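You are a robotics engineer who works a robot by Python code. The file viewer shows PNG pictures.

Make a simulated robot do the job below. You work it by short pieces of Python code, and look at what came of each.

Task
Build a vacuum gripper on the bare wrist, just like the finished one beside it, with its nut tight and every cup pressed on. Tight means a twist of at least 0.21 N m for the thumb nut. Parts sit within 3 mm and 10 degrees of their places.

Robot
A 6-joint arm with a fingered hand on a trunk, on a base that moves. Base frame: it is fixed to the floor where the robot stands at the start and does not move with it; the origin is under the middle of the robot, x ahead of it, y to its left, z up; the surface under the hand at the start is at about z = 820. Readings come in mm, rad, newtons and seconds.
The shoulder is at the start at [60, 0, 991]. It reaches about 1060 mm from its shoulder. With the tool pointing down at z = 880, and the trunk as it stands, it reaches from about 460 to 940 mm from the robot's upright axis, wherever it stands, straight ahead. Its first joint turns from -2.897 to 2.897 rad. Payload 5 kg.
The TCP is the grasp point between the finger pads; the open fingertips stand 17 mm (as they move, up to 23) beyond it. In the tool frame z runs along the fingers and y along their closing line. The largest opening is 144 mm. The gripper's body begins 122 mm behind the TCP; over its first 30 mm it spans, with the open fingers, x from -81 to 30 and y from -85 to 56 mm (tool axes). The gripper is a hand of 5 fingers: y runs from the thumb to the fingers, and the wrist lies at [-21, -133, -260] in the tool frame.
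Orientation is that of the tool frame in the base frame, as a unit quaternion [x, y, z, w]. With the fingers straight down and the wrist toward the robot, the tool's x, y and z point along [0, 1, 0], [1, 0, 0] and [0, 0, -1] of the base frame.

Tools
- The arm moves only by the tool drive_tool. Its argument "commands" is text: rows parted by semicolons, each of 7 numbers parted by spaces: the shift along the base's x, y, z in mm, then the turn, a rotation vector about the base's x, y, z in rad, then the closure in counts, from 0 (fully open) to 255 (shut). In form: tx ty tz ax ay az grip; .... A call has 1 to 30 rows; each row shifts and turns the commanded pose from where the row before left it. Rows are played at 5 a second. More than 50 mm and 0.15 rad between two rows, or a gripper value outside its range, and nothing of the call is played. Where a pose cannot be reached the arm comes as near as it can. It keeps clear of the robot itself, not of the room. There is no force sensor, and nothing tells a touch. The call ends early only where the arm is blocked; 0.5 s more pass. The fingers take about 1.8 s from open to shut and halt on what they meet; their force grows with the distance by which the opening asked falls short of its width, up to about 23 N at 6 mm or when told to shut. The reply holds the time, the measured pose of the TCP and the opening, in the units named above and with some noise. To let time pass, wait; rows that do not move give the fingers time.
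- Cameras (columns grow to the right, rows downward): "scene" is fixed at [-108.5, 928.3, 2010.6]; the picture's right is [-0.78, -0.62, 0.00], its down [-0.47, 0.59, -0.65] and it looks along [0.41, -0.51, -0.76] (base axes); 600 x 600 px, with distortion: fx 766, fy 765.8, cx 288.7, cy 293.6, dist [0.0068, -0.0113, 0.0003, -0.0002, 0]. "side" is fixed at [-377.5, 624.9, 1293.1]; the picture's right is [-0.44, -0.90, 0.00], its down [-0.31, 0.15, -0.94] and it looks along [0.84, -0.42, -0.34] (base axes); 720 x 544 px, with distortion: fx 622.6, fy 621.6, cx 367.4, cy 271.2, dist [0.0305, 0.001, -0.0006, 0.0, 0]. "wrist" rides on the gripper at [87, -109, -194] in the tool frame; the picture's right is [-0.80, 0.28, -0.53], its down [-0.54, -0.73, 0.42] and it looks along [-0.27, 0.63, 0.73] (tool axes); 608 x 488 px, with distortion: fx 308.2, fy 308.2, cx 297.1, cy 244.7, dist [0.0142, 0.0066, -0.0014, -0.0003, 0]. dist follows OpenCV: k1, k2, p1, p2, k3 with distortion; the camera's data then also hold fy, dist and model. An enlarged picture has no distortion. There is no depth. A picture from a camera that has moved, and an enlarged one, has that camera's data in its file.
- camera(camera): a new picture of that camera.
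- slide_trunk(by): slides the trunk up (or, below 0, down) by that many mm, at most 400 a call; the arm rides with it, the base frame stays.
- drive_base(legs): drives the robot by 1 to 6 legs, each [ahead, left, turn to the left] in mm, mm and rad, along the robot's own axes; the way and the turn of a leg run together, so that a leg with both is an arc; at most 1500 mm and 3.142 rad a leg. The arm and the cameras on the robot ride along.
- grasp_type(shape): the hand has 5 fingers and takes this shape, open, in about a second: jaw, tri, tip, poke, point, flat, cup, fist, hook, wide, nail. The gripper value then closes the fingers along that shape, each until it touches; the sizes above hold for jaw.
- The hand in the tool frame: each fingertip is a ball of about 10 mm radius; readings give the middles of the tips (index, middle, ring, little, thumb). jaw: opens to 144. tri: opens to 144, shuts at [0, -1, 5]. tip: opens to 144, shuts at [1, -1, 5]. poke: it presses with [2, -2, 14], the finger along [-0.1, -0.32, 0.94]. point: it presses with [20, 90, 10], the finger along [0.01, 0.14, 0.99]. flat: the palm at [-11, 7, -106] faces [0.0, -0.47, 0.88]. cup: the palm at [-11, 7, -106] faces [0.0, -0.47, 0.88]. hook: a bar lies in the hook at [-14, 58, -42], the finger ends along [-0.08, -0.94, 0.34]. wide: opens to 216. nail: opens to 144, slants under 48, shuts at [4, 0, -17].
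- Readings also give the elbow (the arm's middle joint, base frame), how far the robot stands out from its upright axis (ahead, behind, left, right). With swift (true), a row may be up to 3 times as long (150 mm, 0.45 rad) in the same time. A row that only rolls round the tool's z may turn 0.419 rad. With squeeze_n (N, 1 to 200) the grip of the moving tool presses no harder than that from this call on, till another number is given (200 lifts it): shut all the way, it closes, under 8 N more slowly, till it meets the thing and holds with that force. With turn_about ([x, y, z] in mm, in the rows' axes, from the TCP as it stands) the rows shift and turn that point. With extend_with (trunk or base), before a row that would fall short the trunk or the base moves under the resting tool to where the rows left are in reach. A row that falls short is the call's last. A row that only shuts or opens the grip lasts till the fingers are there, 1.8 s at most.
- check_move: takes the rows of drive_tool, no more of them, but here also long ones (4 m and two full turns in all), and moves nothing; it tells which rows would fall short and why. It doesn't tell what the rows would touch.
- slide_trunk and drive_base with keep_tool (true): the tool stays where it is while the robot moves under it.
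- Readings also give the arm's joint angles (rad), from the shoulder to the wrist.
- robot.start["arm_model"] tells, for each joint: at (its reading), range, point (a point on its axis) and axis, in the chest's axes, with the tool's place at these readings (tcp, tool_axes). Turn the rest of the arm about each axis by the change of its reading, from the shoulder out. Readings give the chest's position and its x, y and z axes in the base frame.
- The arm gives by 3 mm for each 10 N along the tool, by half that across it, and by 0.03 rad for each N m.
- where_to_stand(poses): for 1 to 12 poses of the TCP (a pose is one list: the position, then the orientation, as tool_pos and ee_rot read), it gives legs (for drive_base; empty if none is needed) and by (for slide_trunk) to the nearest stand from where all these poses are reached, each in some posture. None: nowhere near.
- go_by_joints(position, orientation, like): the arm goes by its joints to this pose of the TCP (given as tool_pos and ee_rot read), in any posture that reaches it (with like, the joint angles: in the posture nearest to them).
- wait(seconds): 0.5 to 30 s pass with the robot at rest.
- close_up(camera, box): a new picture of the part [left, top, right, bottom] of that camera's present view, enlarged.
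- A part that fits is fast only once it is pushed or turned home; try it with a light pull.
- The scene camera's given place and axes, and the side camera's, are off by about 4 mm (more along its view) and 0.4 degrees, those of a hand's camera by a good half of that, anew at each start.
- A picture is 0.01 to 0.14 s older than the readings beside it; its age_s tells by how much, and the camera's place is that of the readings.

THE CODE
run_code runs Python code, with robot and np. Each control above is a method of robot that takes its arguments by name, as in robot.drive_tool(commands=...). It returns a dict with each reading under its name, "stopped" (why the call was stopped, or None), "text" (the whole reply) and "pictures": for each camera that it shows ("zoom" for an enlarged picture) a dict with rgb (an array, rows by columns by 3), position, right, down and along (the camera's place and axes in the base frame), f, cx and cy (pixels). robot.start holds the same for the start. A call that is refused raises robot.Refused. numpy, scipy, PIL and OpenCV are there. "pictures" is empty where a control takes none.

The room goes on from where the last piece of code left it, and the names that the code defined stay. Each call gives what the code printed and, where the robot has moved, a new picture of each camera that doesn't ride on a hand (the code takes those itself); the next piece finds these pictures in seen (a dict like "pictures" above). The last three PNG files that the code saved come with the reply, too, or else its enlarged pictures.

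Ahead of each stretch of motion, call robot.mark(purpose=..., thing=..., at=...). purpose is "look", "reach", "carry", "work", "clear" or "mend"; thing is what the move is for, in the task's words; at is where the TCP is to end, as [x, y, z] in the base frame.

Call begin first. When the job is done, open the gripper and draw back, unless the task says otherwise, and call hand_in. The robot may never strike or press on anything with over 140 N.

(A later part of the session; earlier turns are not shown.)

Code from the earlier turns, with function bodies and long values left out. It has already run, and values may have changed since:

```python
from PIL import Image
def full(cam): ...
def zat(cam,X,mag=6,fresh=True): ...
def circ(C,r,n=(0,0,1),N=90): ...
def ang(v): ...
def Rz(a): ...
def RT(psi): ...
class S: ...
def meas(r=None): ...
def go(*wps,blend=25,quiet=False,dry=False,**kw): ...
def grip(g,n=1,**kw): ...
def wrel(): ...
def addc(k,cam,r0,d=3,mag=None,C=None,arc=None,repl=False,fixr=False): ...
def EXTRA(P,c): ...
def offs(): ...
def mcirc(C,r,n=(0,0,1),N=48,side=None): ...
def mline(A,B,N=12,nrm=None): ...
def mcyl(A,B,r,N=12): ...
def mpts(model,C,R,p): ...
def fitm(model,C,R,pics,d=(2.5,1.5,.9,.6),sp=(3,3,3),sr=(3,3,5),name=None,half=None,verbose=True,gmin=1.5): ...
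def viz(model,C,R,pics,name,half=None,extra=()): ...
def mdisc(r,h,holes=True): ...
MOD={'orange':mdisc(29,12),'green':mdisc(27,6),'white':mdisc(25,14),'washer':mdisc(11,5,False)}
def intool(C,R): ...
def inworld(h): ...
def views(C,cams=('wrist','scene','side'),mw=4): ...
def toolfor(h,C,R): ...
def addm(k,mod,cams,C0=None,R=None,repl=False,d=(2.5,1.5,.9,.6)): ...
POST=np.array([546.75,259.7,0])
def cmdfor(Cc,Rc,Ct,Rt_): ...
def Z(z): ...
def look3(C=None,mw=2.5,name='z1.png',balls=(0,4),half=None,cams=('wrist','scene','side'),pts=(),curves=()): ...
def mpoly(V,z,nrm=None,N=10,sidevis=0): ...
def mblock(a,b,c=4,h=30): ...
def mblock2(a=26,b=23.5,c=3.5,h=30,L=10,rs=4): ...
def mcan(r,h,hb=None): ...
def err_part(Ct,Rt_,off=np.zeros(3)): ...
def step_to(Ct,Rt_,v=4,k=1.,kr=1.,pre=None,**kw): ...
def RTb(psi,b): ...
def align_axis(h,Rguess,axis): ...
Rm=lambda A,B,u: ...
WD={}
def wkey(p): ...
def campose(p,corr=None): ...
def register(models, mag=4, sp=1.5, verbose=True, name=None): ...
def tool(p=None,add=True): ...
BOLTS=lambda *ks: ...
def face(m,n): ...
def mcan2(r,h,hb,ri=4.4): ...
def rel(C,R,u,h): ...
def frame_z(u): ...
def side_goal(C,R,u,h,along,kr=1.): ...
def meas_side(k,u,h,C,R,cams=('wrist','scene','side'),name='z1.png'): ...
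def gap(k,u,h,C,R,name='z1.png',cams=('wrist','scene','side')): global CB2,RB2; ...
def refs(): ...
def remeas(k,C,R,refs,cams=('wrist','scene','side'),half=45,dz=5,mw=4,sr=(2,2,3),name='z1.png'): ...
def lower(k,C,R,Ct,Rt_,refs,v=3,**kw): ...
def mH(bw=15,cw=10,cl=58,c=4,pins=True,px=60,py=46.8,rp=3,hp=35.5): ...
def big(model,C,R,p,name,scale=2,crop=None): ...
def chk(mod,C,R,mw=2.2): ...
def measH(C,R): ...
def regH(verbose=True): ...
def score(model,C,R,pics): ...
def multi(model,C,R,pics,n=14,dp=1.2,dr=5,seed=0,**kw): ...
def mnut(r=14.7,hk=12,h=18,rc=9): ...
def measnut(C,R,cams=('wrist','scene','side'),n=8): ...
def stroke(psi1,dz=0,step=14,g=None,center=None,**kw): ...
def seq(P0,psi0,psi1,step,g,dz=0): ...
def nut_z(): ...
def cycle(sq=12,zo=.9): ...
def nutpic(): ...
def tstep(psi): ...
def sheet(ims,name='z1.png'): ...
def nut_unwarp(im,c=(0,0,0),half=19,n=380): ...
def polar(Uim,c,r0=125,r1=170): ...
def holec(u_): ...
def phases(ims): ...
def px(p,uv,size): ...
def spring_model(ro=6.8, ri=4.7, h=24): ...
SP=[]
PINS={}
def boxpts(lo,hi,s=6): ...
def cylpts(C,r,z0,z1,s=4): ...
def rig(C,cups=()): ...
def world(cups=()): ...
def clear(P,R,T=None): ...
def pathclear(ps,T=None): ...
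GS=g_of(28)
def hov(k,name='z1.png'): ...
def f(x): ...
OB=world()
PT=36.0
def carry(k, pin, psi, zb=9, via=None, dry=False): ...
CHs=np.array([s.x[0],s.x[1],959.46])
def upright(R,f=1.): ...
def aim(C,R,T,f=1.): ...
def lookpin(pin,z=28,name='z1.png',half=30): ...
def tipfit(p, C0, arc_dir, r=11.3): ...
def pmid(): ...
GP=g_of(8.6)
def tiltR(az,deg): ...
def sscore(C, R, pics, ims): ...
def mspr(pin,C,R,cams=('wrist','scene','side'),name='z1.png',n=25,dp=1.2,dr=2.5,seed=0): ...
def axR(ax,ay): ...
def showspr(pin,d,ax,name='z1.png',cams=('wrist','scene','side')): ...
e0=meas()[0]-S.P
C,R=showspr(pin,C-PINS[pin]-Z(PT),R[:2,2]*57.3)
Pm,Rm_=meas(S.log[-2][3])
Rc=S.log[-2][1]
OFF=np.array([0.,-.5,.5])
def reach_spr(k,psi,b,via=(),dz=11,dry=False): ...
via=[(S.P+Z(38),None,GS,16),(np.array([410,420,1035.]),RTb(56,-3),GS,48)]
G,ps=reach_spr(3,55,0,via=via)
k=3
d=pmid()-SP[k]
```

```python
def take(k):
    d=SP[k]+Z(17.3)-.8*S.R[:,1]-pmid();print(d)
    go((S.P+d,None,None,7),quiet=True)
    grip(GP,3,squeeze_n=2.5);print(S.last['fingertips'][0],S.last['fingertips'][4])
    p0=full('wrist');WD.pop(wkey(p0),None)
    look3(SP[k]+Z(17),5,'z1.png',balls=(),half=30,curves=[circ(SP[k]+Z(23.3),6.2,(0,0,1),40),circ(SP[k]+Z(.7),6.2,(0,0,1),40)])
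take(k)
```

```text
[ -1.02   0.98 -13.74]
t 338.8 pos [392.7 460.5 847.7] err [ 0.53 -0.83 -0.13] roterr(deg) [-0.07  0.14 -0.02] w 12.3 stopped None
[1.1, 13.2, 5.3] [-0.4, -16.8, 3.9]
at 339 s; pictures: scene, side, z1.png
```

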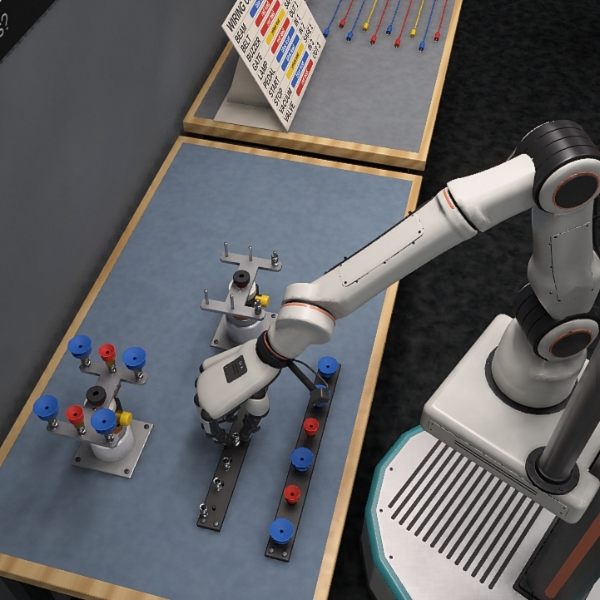

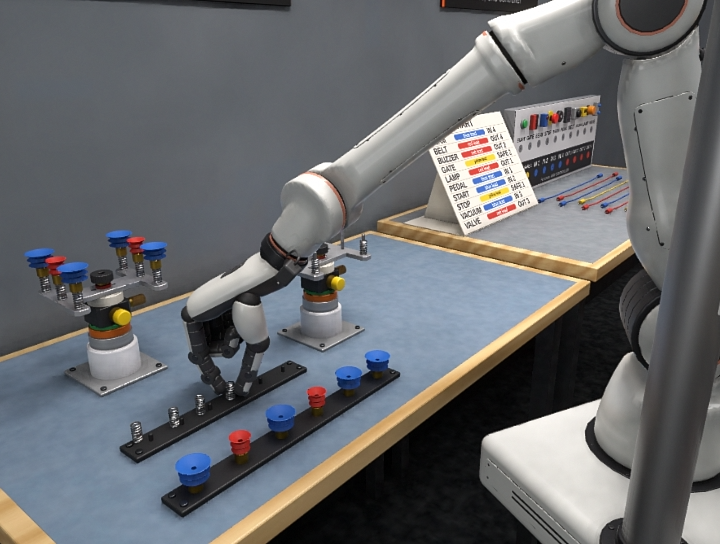

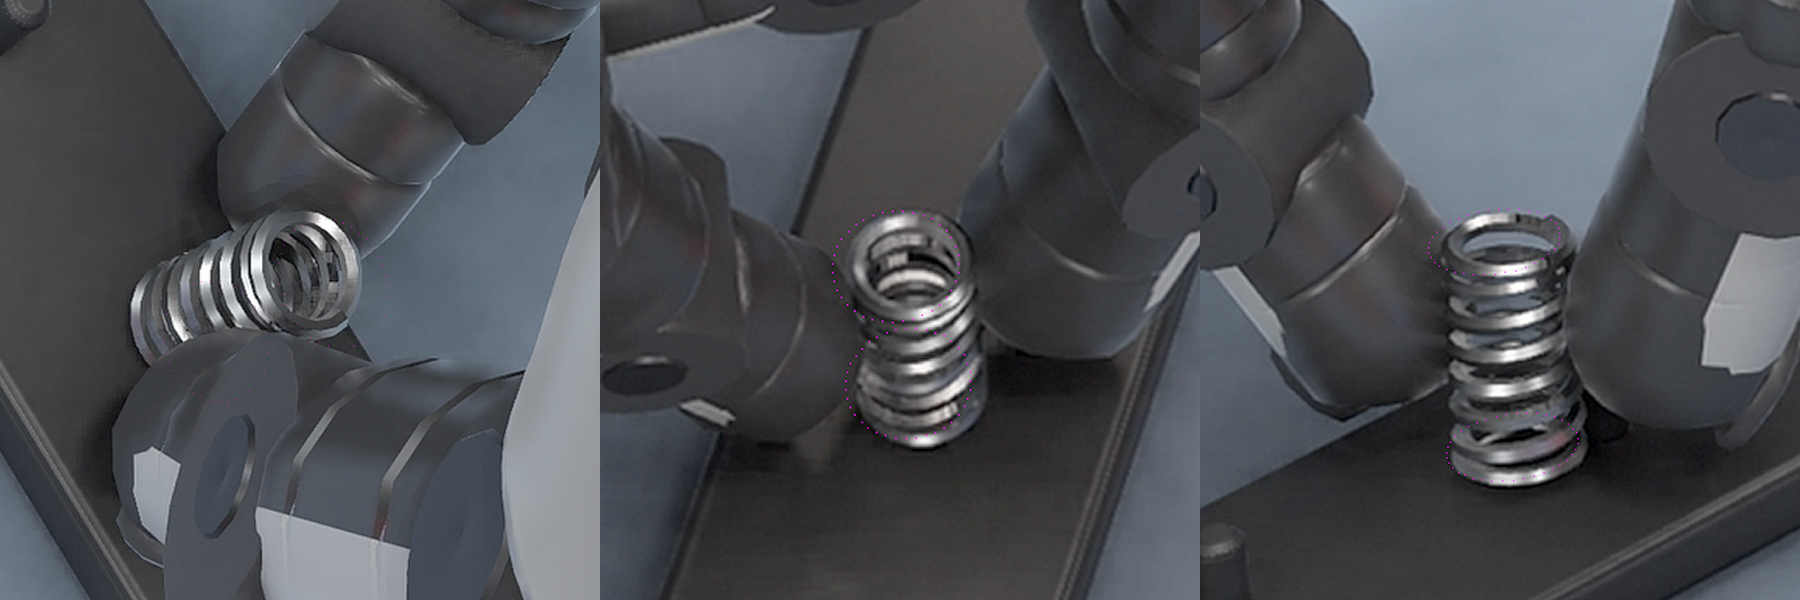

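```python
def carry(k,pin,psi=None,zb=7,pre=2.,dry=False,eh=(1.3,.2,.5)):
    pics=views(SP[k]+Z(10),('scene','side'))
    C0,R0_=fitm(MOD['spr'],SP[k],np.eye(3),pics,d=(1.8,1.2,.8,.5),sp=(1.5,1.5,.3),sr=(1.5,1.5,.01))
    e=meas()[0]-S.P;psi0=ang(S.R[:,1]);psi=psi0 if psi is None else psi
    piv=C0+R0_@Z(17.5);D=tiltR(psi,-pre)@Rz(psi-psi0)
    P1=PINS[pin]+Z(PT+zb+17.5)+D@(S.P+e-piv)-np.array(eh);R1=D@S.R
    top=np.array([*(S.P[:2]+.25*(P1-S.P)[:2]),1046.])
    wps=[(S.P+Z(30),None,None,15),(top,None,None,48),(P1+Z(20),R1,None,48),(P1,None,None,14)]
    ps=go(*wps,dry=True,blend=50);print('clear',pathclear(ps))
    lo=min(OB.query(p+r@np.array([0,0,24.]))[0] for p,r,g in ps[:-3]);print('spring clear',round(lo,1))
    if not dry and pathclear(ps)>15 and lo>14:
        robot.mark(purpose='carry',thing='spring',at=[float(v) for v in P1-Z(zb+11)]);go(*wps,blend=50)
        return PINS[pin]+Z(PT+zb)+(meas()[0]-S.P-np.array(eh))
pin=(1,0);Cg=carry(3,pin)
```

```text
fit [392.02 460.14 828.36] yaw 0.00 axis [ 0.79 -0.66 57.29] moved [-1.28 -0.38  0.1   0.66  0.79  0.  ] [(102, 0.25), (102, 0.15)]
{'n': 13, 'err': 0.0, 'jump': np.float64(0.17), 'margin': np.float64(0.47), 'q': array([-0.17,  0.02,  0.  ,  1.81,  0.33,  1.05, -1.36])}
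clear 46.4
spring clear 29.5
t 341.7 pos [ 574.5  208.5 1022.2] err [2.75 2.57 0.87] roterr(deg) [-0.04  0.52  0.2 ] w 12.2 stopped None
at 342 s; pictures: scene, side, 1299_zoom.png, 1300_zoom.png
```

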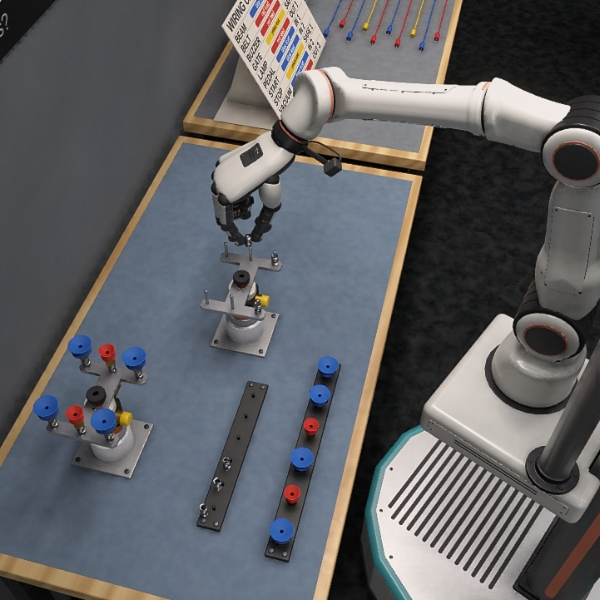

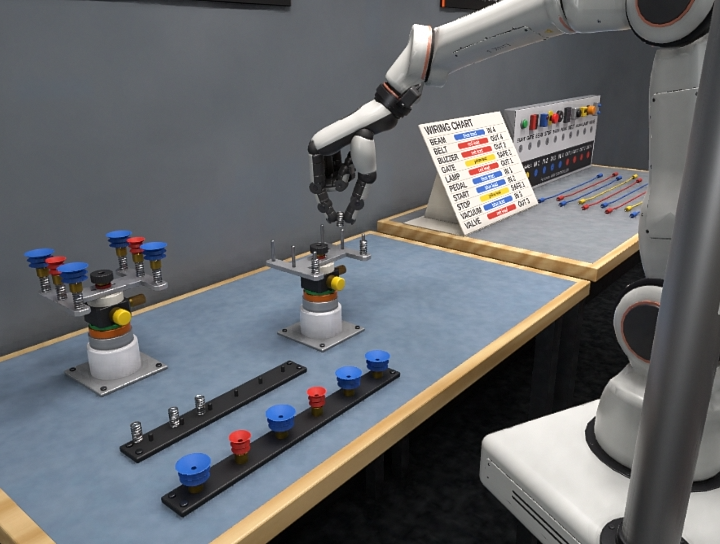

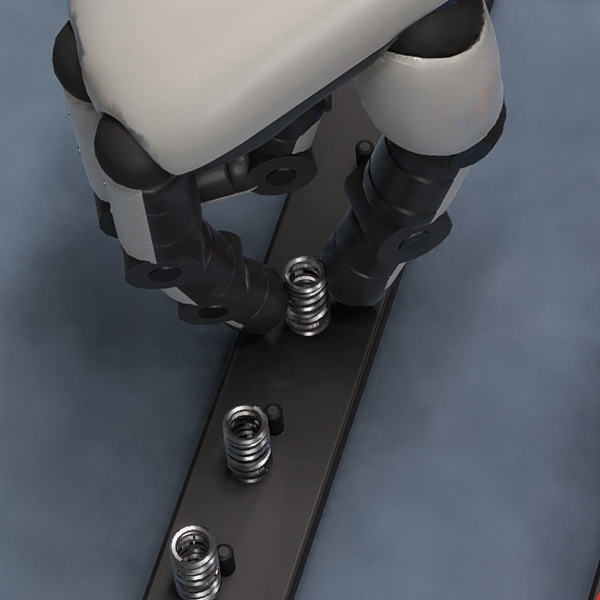

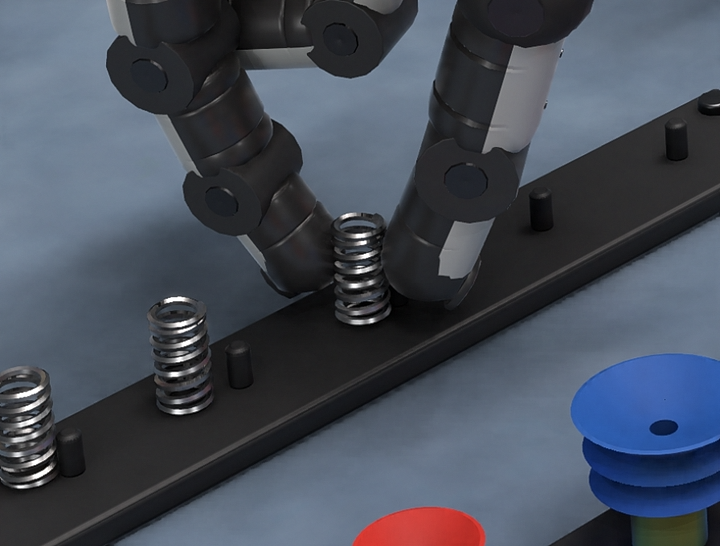

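```python
print(Cg-PINS[pin]-Z(PT))
C,R=mspr(pin,Cg,np.eye(3),cams=('scene','side'),dp=1.1,dr=2)
regH(False);C,R=showspr(pin,C-PINS[pin]-Z(PT),R[:2,2]*57.3)
```

```text
[1.45 2.37 7.37]
  -2.720 [0.83 2.84 6.53] [ 1.2  -1.34 57.27]
  -2.720 [0.83 2.84 6.54] [ 1.19 -1.33 57.27]
  -2.720 [0.83 2.85 6.53] [ 1.2  -1.34 57.27]
bottom - pin top [0.83 2.84 6.53] axis [ 1.2  -1.34 57.27] hand err [2.75 2.57 0.87]
at 342 s; pictures: z1.png
```

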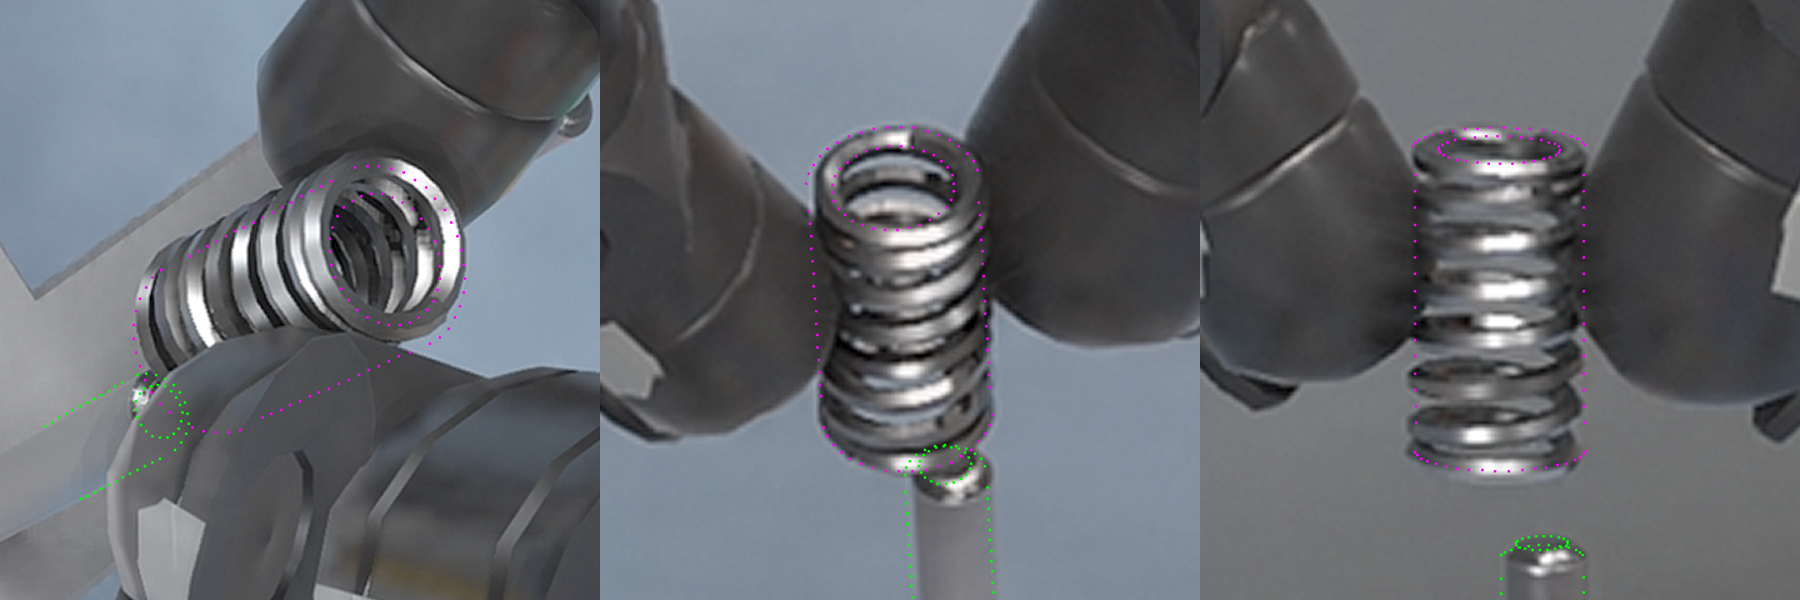

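```python
def centre(C,R,pin,dxy=(0,0),f=.8):
    global e0
    P1,R1=aim(C,R,PINS[pin]+Z(PT+2.)+np.array([*dxy,0]),f if np.hypot(*R[:2,2])*57.3>2.5 else 0);print(P1-S.P);e0=meas()[0]-S.P
    go((P1,R1,None,5))
def remeas(pin):
    C,R=mspr(pin,PINS[pin]+Z(PT+2.)+.7*(meas()[0]-S.P-e0),np.eye(3),cams=('scene','side'),dp=.9,dr=1.2)
    regH(False);return showspr(pin,C-PINS[pin]-Z(PT),R[:2,2]*57.3)
centre(C,R,pin,(.1,-.4))
```

```text
[-0.73 -3.24 -4.53]
t 342.4 pos [ 574.2  204.1 1017.5] err [3.18 1.41 0.71] roterr(deg) [-0.07  0.41  0.2 ] w 12.2 stopped None
at 342 s; pictures: scene, side
```

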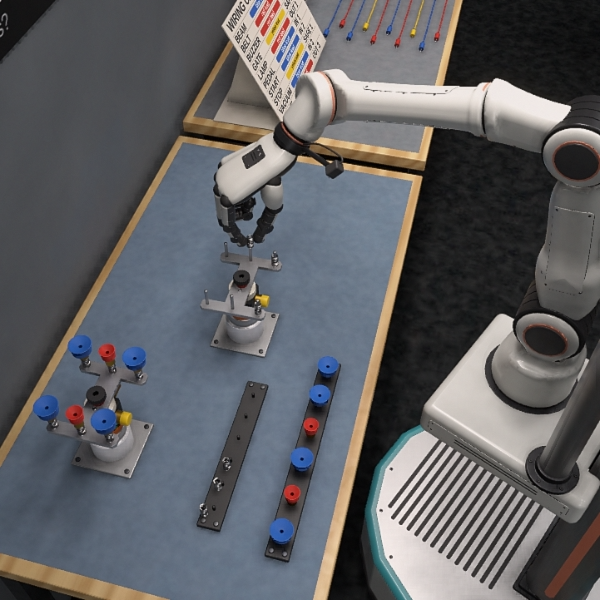

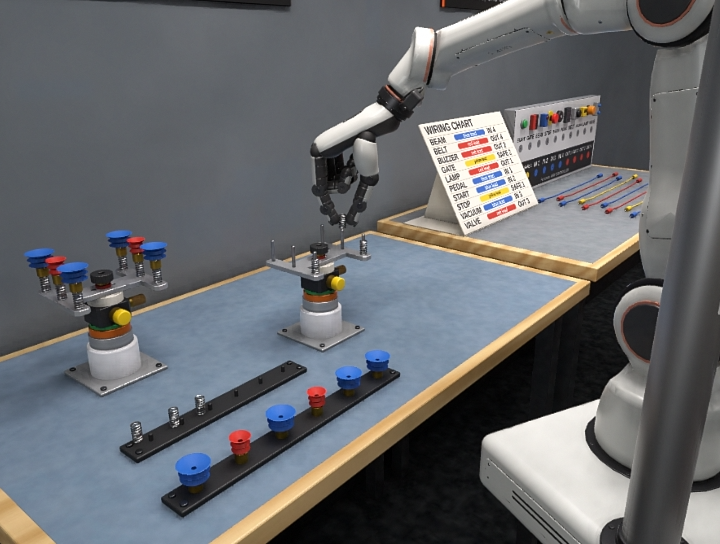

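```python
C,R=remeas(pin)
```

```text
-2.749 [-1.03 -0.14  2.73] [ 1.06 -2.07 57.25]
  -2.747 [-1.03 -0.09  2.78] [ 0.82 -2.41 57.24]
  -2.746 [-1.01 -0.02  2.72] [ 1.13 -2.9  57.22]
bottom - pin top [-1.03 -0.14  2.73] axis [ 1.06 -2.07 57.25] hand err [3.18 1.41 0.71]
at 342 s; pictures: z1.png
```

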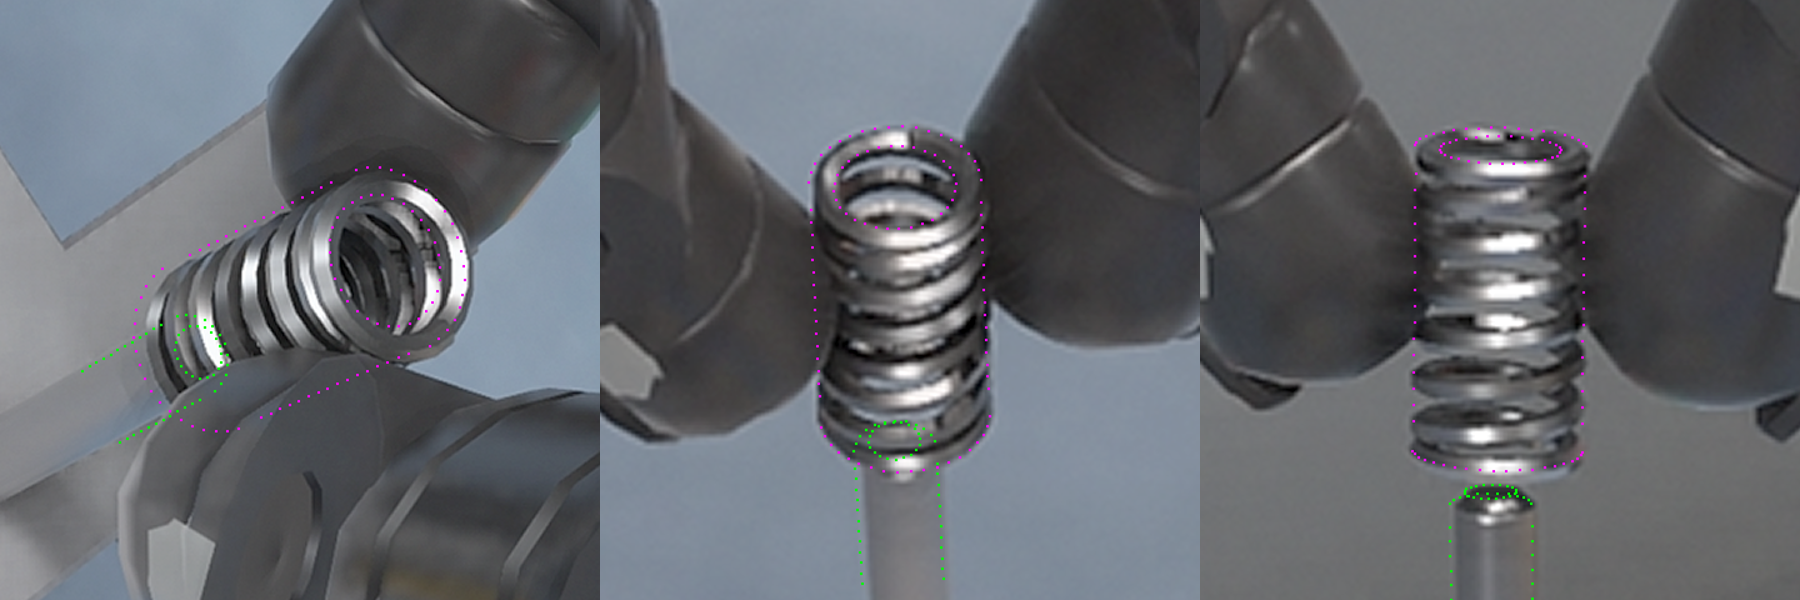

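```python
go((S.P+np.array([.2,0,-15]),None,None,6));print(S.last['fingertips'][0],S.last['fingertips'][4]);lookpin(pin,28)
```

```text
t 343.5 pos [ 573.5  203.3 1003.6] err [2.28 0.61 1.81] roterr(deg) [-0.1  0.3  0.2] w 11.2 stopped None
[1.1, 13.2, 5.3] [0.1, -15.7, 4.3]
at 344 s; pictures: scene, side, z1.png
```

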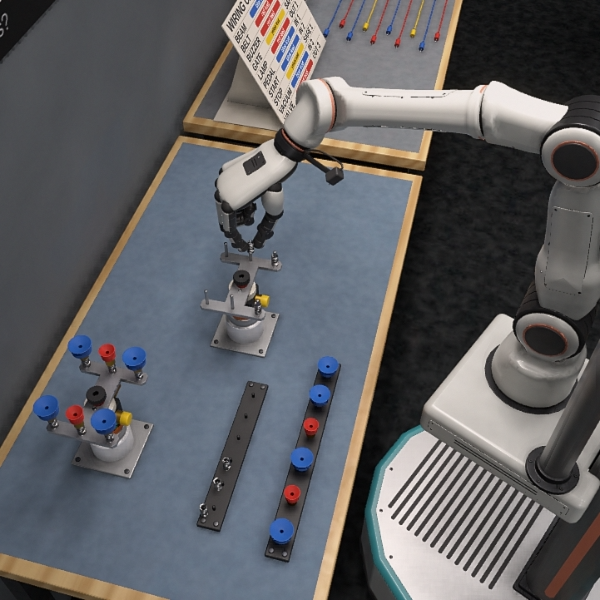

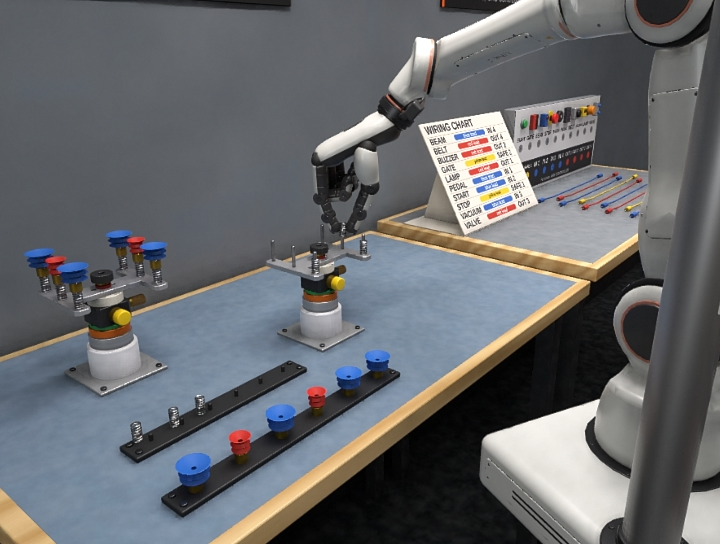

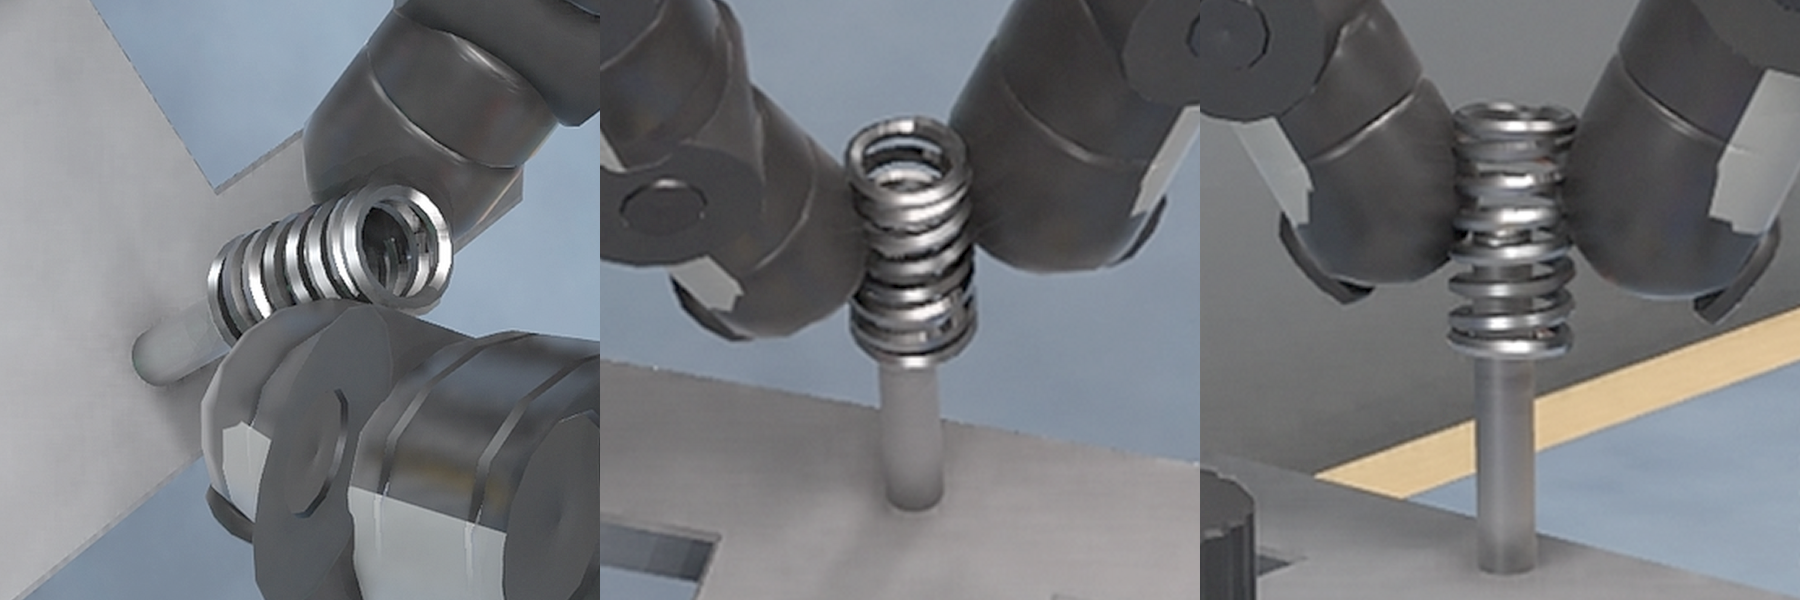

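```python
OFF=np.array([.6,-1.,1.2])
def next_spr(k,psi):
    robot.mark(purpose='clear',thing='spring',at=[float(v) for v in S.P+Z(35)])
    grip(GS,1,quiet=True)
    T=SP[k];mid=np.array([*(T[:2]+.18*(S.P-T)[:2]),1032.])
    via=[(S.P+Z(36),None,GS,20),(mid,RT(psi),GS,48)]
    G,ps=reach_spr(k,psi,0,via=via,dry=True)
    lo=min(min(OB.query(p+r@np.array([0,s,6.]))[0] for s in(-24,24)) for p,r,g in ps[1:]);print('tips clear',round(lo-11,1))
    if pathclear(ps)>15 and lo>20: reach_spr(k,psi,0,via=via)
k=2;next_spr(k,55)
```

```text
{'n': 14, 'err': 0.0, 'jump': np.float64(0.17), 'margin': np.float64(0.56), 'q': array([-0.99,  0.19,  0.  ,  2.01, -0.15,  0.34, -0.01])}
clear 33.5
tips clear 21.7
{'n': 14, 'err': 0.0, 'jump': np.float64(0.17), 'margin': np.float64(0.56), 'q': array([-0.99,  0.19,  0.  ,  2.01, -0.15,  0.34, -0.01])}
clear 33.5
t 348.3 pos [374.4 506.6 861.9] err [1.49 0.83 1.16] roterr(deg) [ 0.07  0.22 -0.17] w 28.1 stopped None
at 348 s; pictures: scene, side
```

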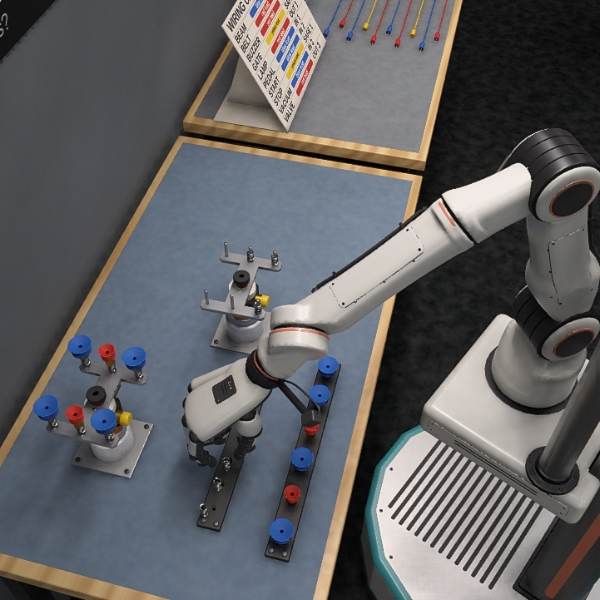

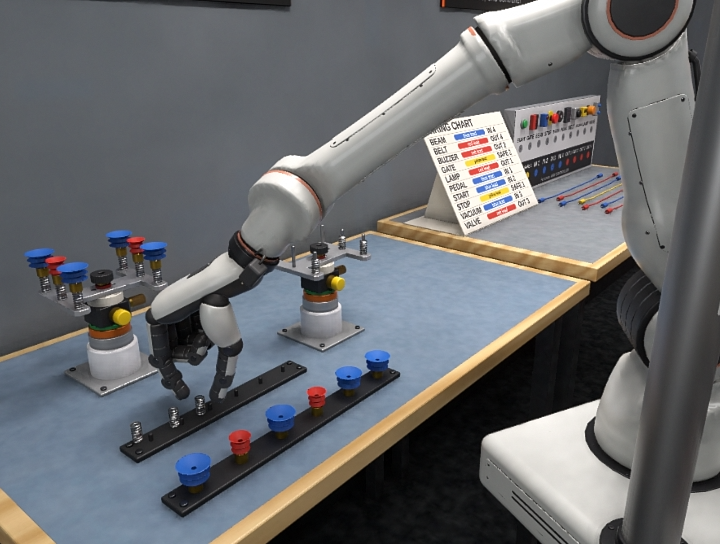

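```python
o=hov(k);d=pmid()-SP[k];print(d,d@S.R[:,1],d@S.R[:,0])
p=zat('scene',POST+Z(975),5);Image.fromarray(p['rgb']).save('z2.png')
```

```text
wrist offs [-0.05 -1.46  1.71] seen shift [-1.24  0.17 -0.23] -> true offset [ 1.19 -1.63  1.94] reading [1.49 0.83 1.16] [-0.6, 23.4, 5.1] [0.5, -24.8, 4.7]
[ 0.92 -0.75 29.64] -0.08449218646800472 -1.1809473972959819
at 348 s; pictures: z1.png, z2.png
```

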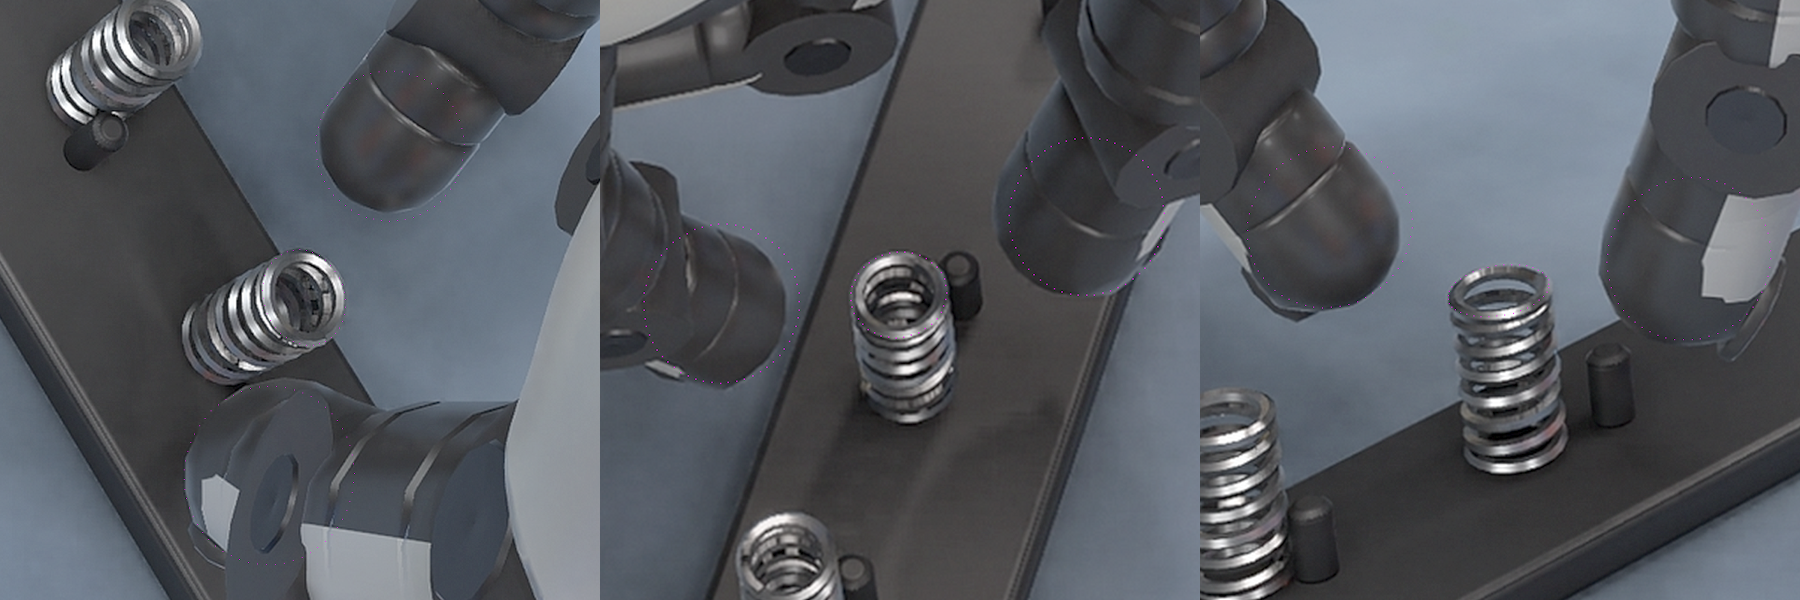

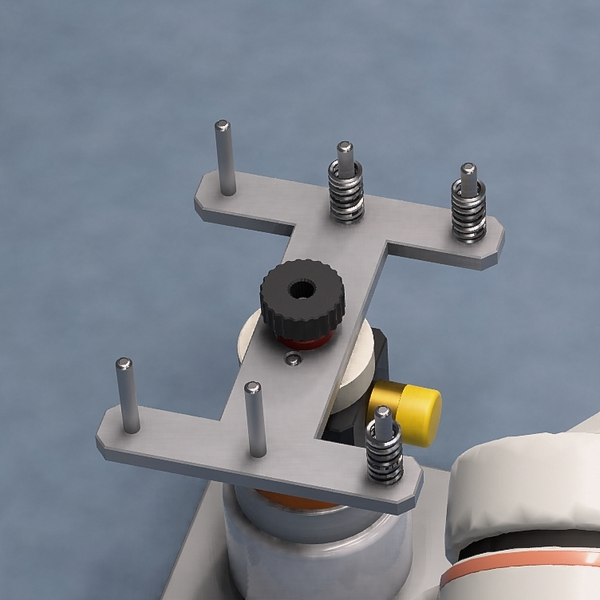

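```python
def take(k,dy=-.4):
    d=SP[k]+Z(17.6)+dy*S.R[:,1]-pmid();print(d)
    go((S.P+d,None,None,7),quiet=True)
    grip(GP,3,squeeze_n=2.5);print(S.last['fingertips'][0],S.last['fingertips'][4])
    p0=full('wrist');WD.pop(wkey(p0),None)
    look3(SP[k]+Z(17),5,'z1.png',balls=(),half=30,curves=[circ(SP[k]+Z(23.3),6.2,(0,0,1),40),circ(SP[k]+Z(.7),6.2,(0,0,1),40)])
take(k)
```

```text
[ -1.15   0.42 -12.04]
t 350.5 pos [372.4 505.2 849.5] err [ 0.64 -0.99  0.81] roterr(deg) [ 0.03  0.11 -0.17] w 12.0 stopped None
[1.2, 15.4, 5.3] [-0.1, -15.5, 4.4]
at 351 s; pictures: scene, side, z1.png
```

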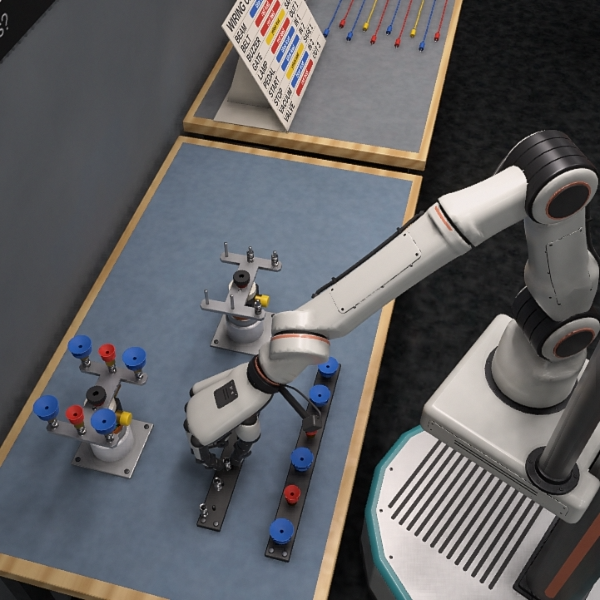

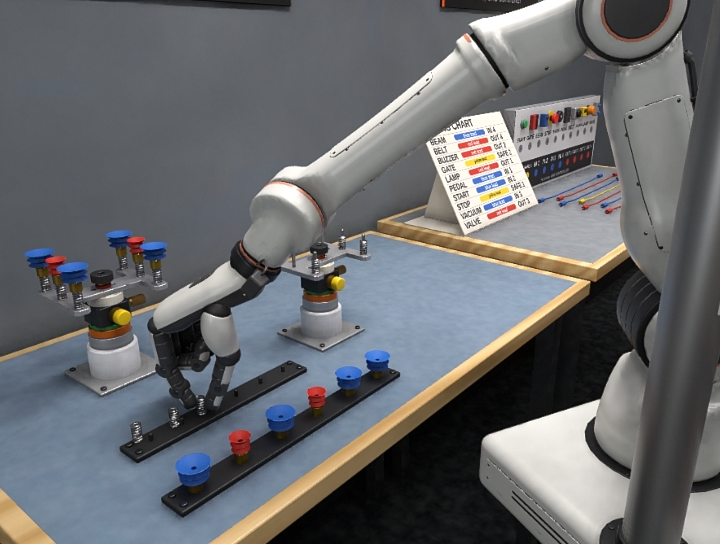

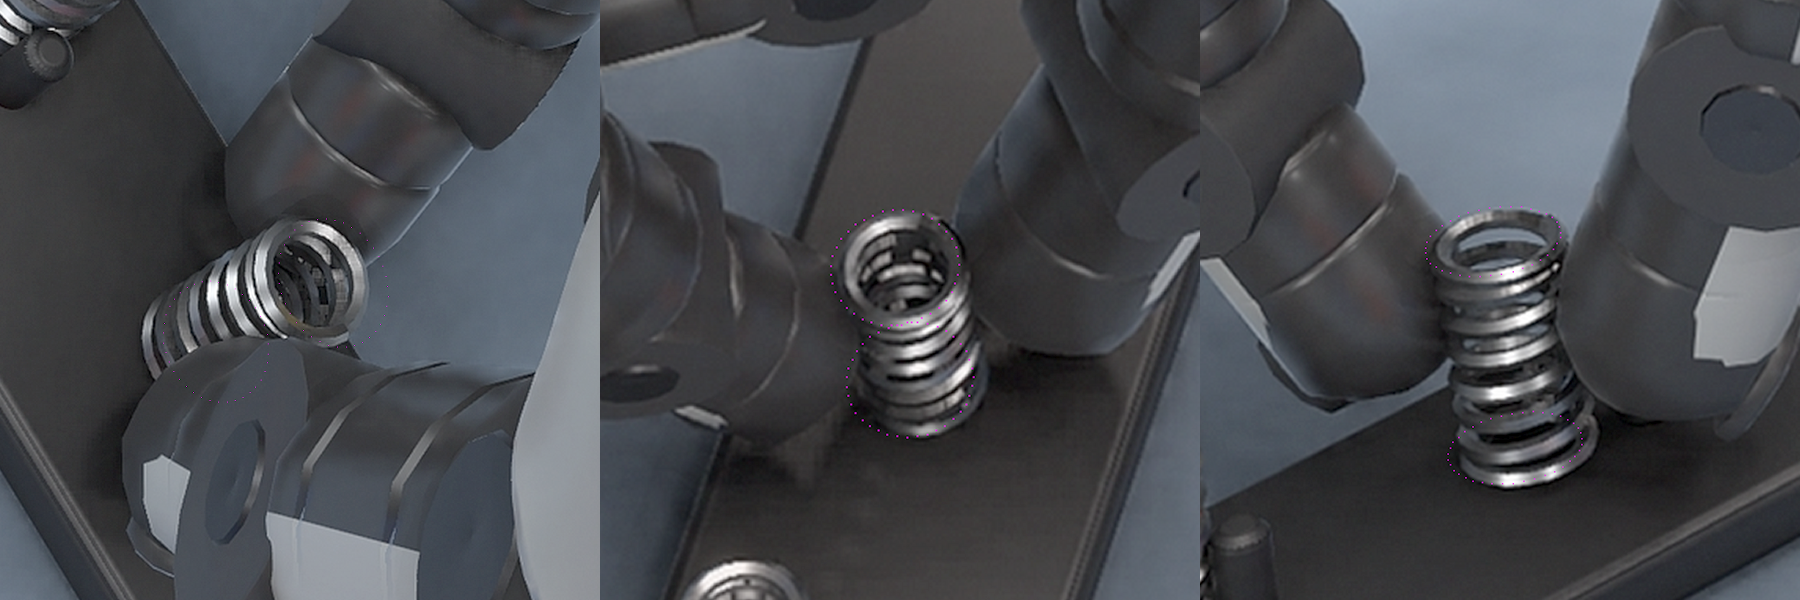

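```python
pin=(1,1);Cg=carry(k,pin,pre=2.,eh=(2.,1.5,.6))
Image.fromarray(seen['scene']['rgb'][:10,:10]).save('z1.png')
```

```text
fit [373.02 504.46 828.09] yaw -0.00 axis [ 0.18  1.78 57.27] moved [-0.58 -0.97 -0.05 -1.78  0.18  0.  ] [(100, 0.25), (100, 0.13)]
{'n': 14, 'err': 0.0, 'jump': np.float64(0.16), 'margin': np.float64(0.55), 'q': array([-0.19,  0.14,  0.  ,  1.66,  0.31,  1.06, -1.32])}
clear 29.8
spring clear 31.1
t 353.8 pos [ 612.5  224.6 1025. ] err [0.27 0.01 1.73] roterr(deg) [ 0.04  0.38 -0.05] w 11.8 stopped None
at 354 s; pictures: scene, side, z1.png
```

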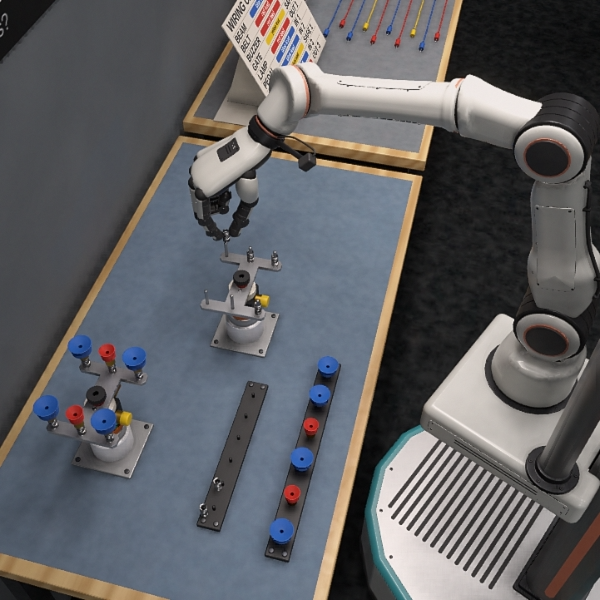

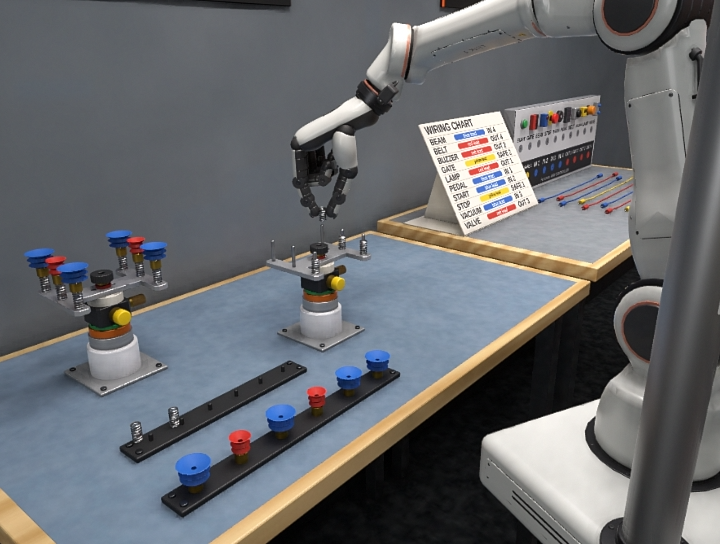

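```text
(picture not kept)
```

```python
print(Cg-PINS[pin]-Z(PT))
C,R=mspr(pin,Cg,np.eye(3),cams=('scene','side'),dp=1.1,dr=2)
regH(False);C,R=showspr(pin,C-PINS[pin]-Z(PT),R[:2,2]*57.3)
```

```text
[-1.73 -1.49  8.13]
  -2.766 [-3.14 -0.95  8.11] [ 1.64  0.7  57.27]
  -2.754 [-3.18 -0.94  8.18] [ 1.08  1.39 57.27]
  -2.748 [-3.   -1.01  8.33] [ 0.01  1.78 57.27]
bottom - pin top [-3.14 -0.95  8.11] axis [ 1.64  0.7  57.27] hand err [0.27 0.01 1.73]
at 354 s; pictures: z1.png
```

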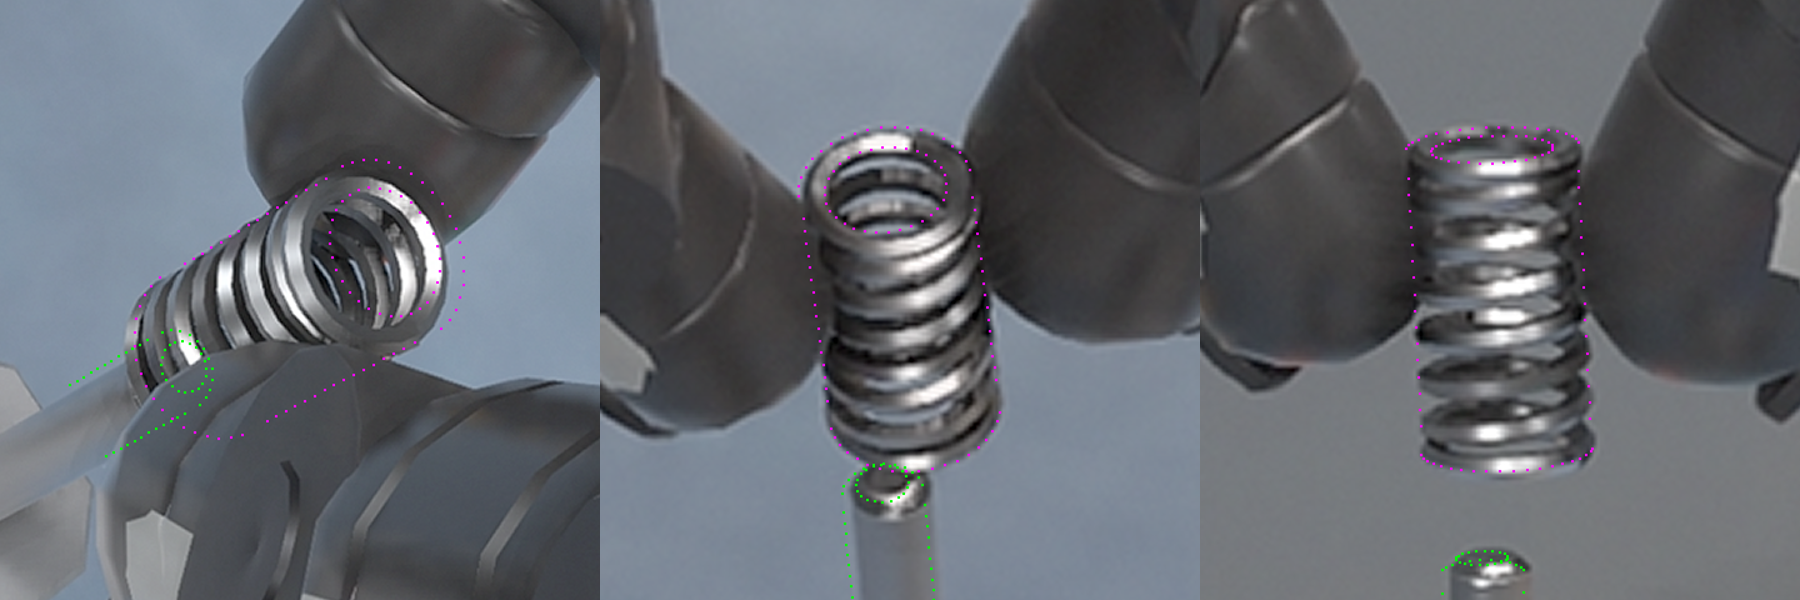

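```python
RHs=Rz(-64.6)
for kk in PINS: PINS[kk]=CHs+RHs@np.array([60*kk[0],47*kk[1],0])
centre(C,R,pin,(-.2,-.2))
```

```text
[ 2.76  0.39 -6.11]
t 354.5 pos [ 615.   226.1 1018.6] err [0.   1.12 1.45] roterr(deg) [-0.1   0.3  -0.16] w 11.8 stopped None
at 354 s; pictures: scene, side
```

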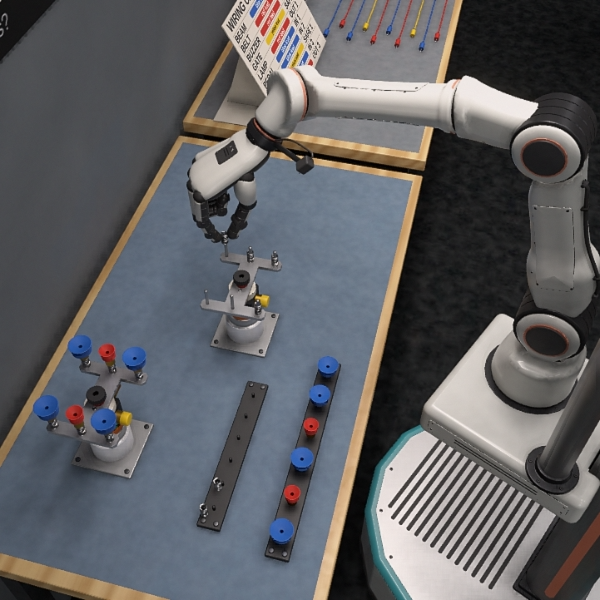

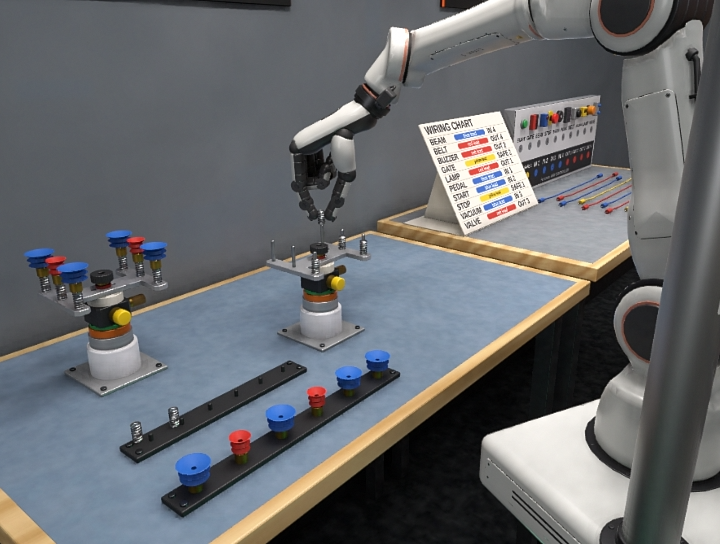

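```python
C,R=remeas(pin)
```

```text
-2.741 [0.35 0.41 1.7 ] [ 1.07  2.38 57.24]
  -2.736 [0.38 0.56 1.68] [ 1.06  1.93 57.26]
  -2.732 [0.24 0.51 1.63] [ 2.01  1.46 57.25]
bottom - pin top [0.35 0.41 1.7 ] axis [ 1.07  2.38 57.24] hand err [0.   1.12 1.45]
at 354 s; pictures: z1.png
```

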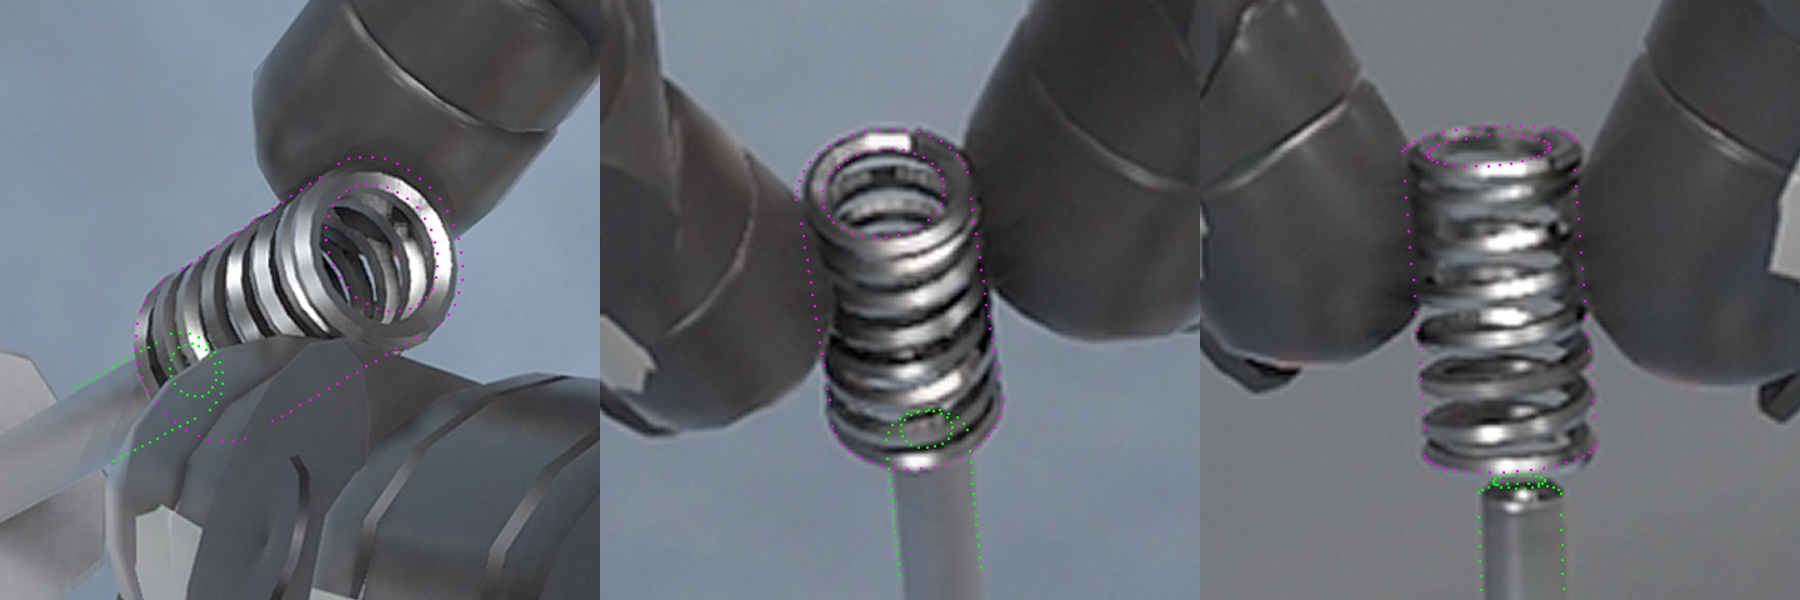

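```python
go((S.P+np.array([-.7,-.9,-14]),None,None,6));print(S.last['fingertips'][0],S.last['fingertips'][4]);lookpin(pin,28)
```

```text
t 355.5 pos [ 615.8  224.6 1003.9] err [1.5  0.52 0.75] roterr(deg) [-0.07  0.42 -0.27] w 10.5 stopped None
[1.1, 14.2, 5.4] [0.1, -13.9, 3.0]
at 356 s; pictures: scene, side, z1.png
```

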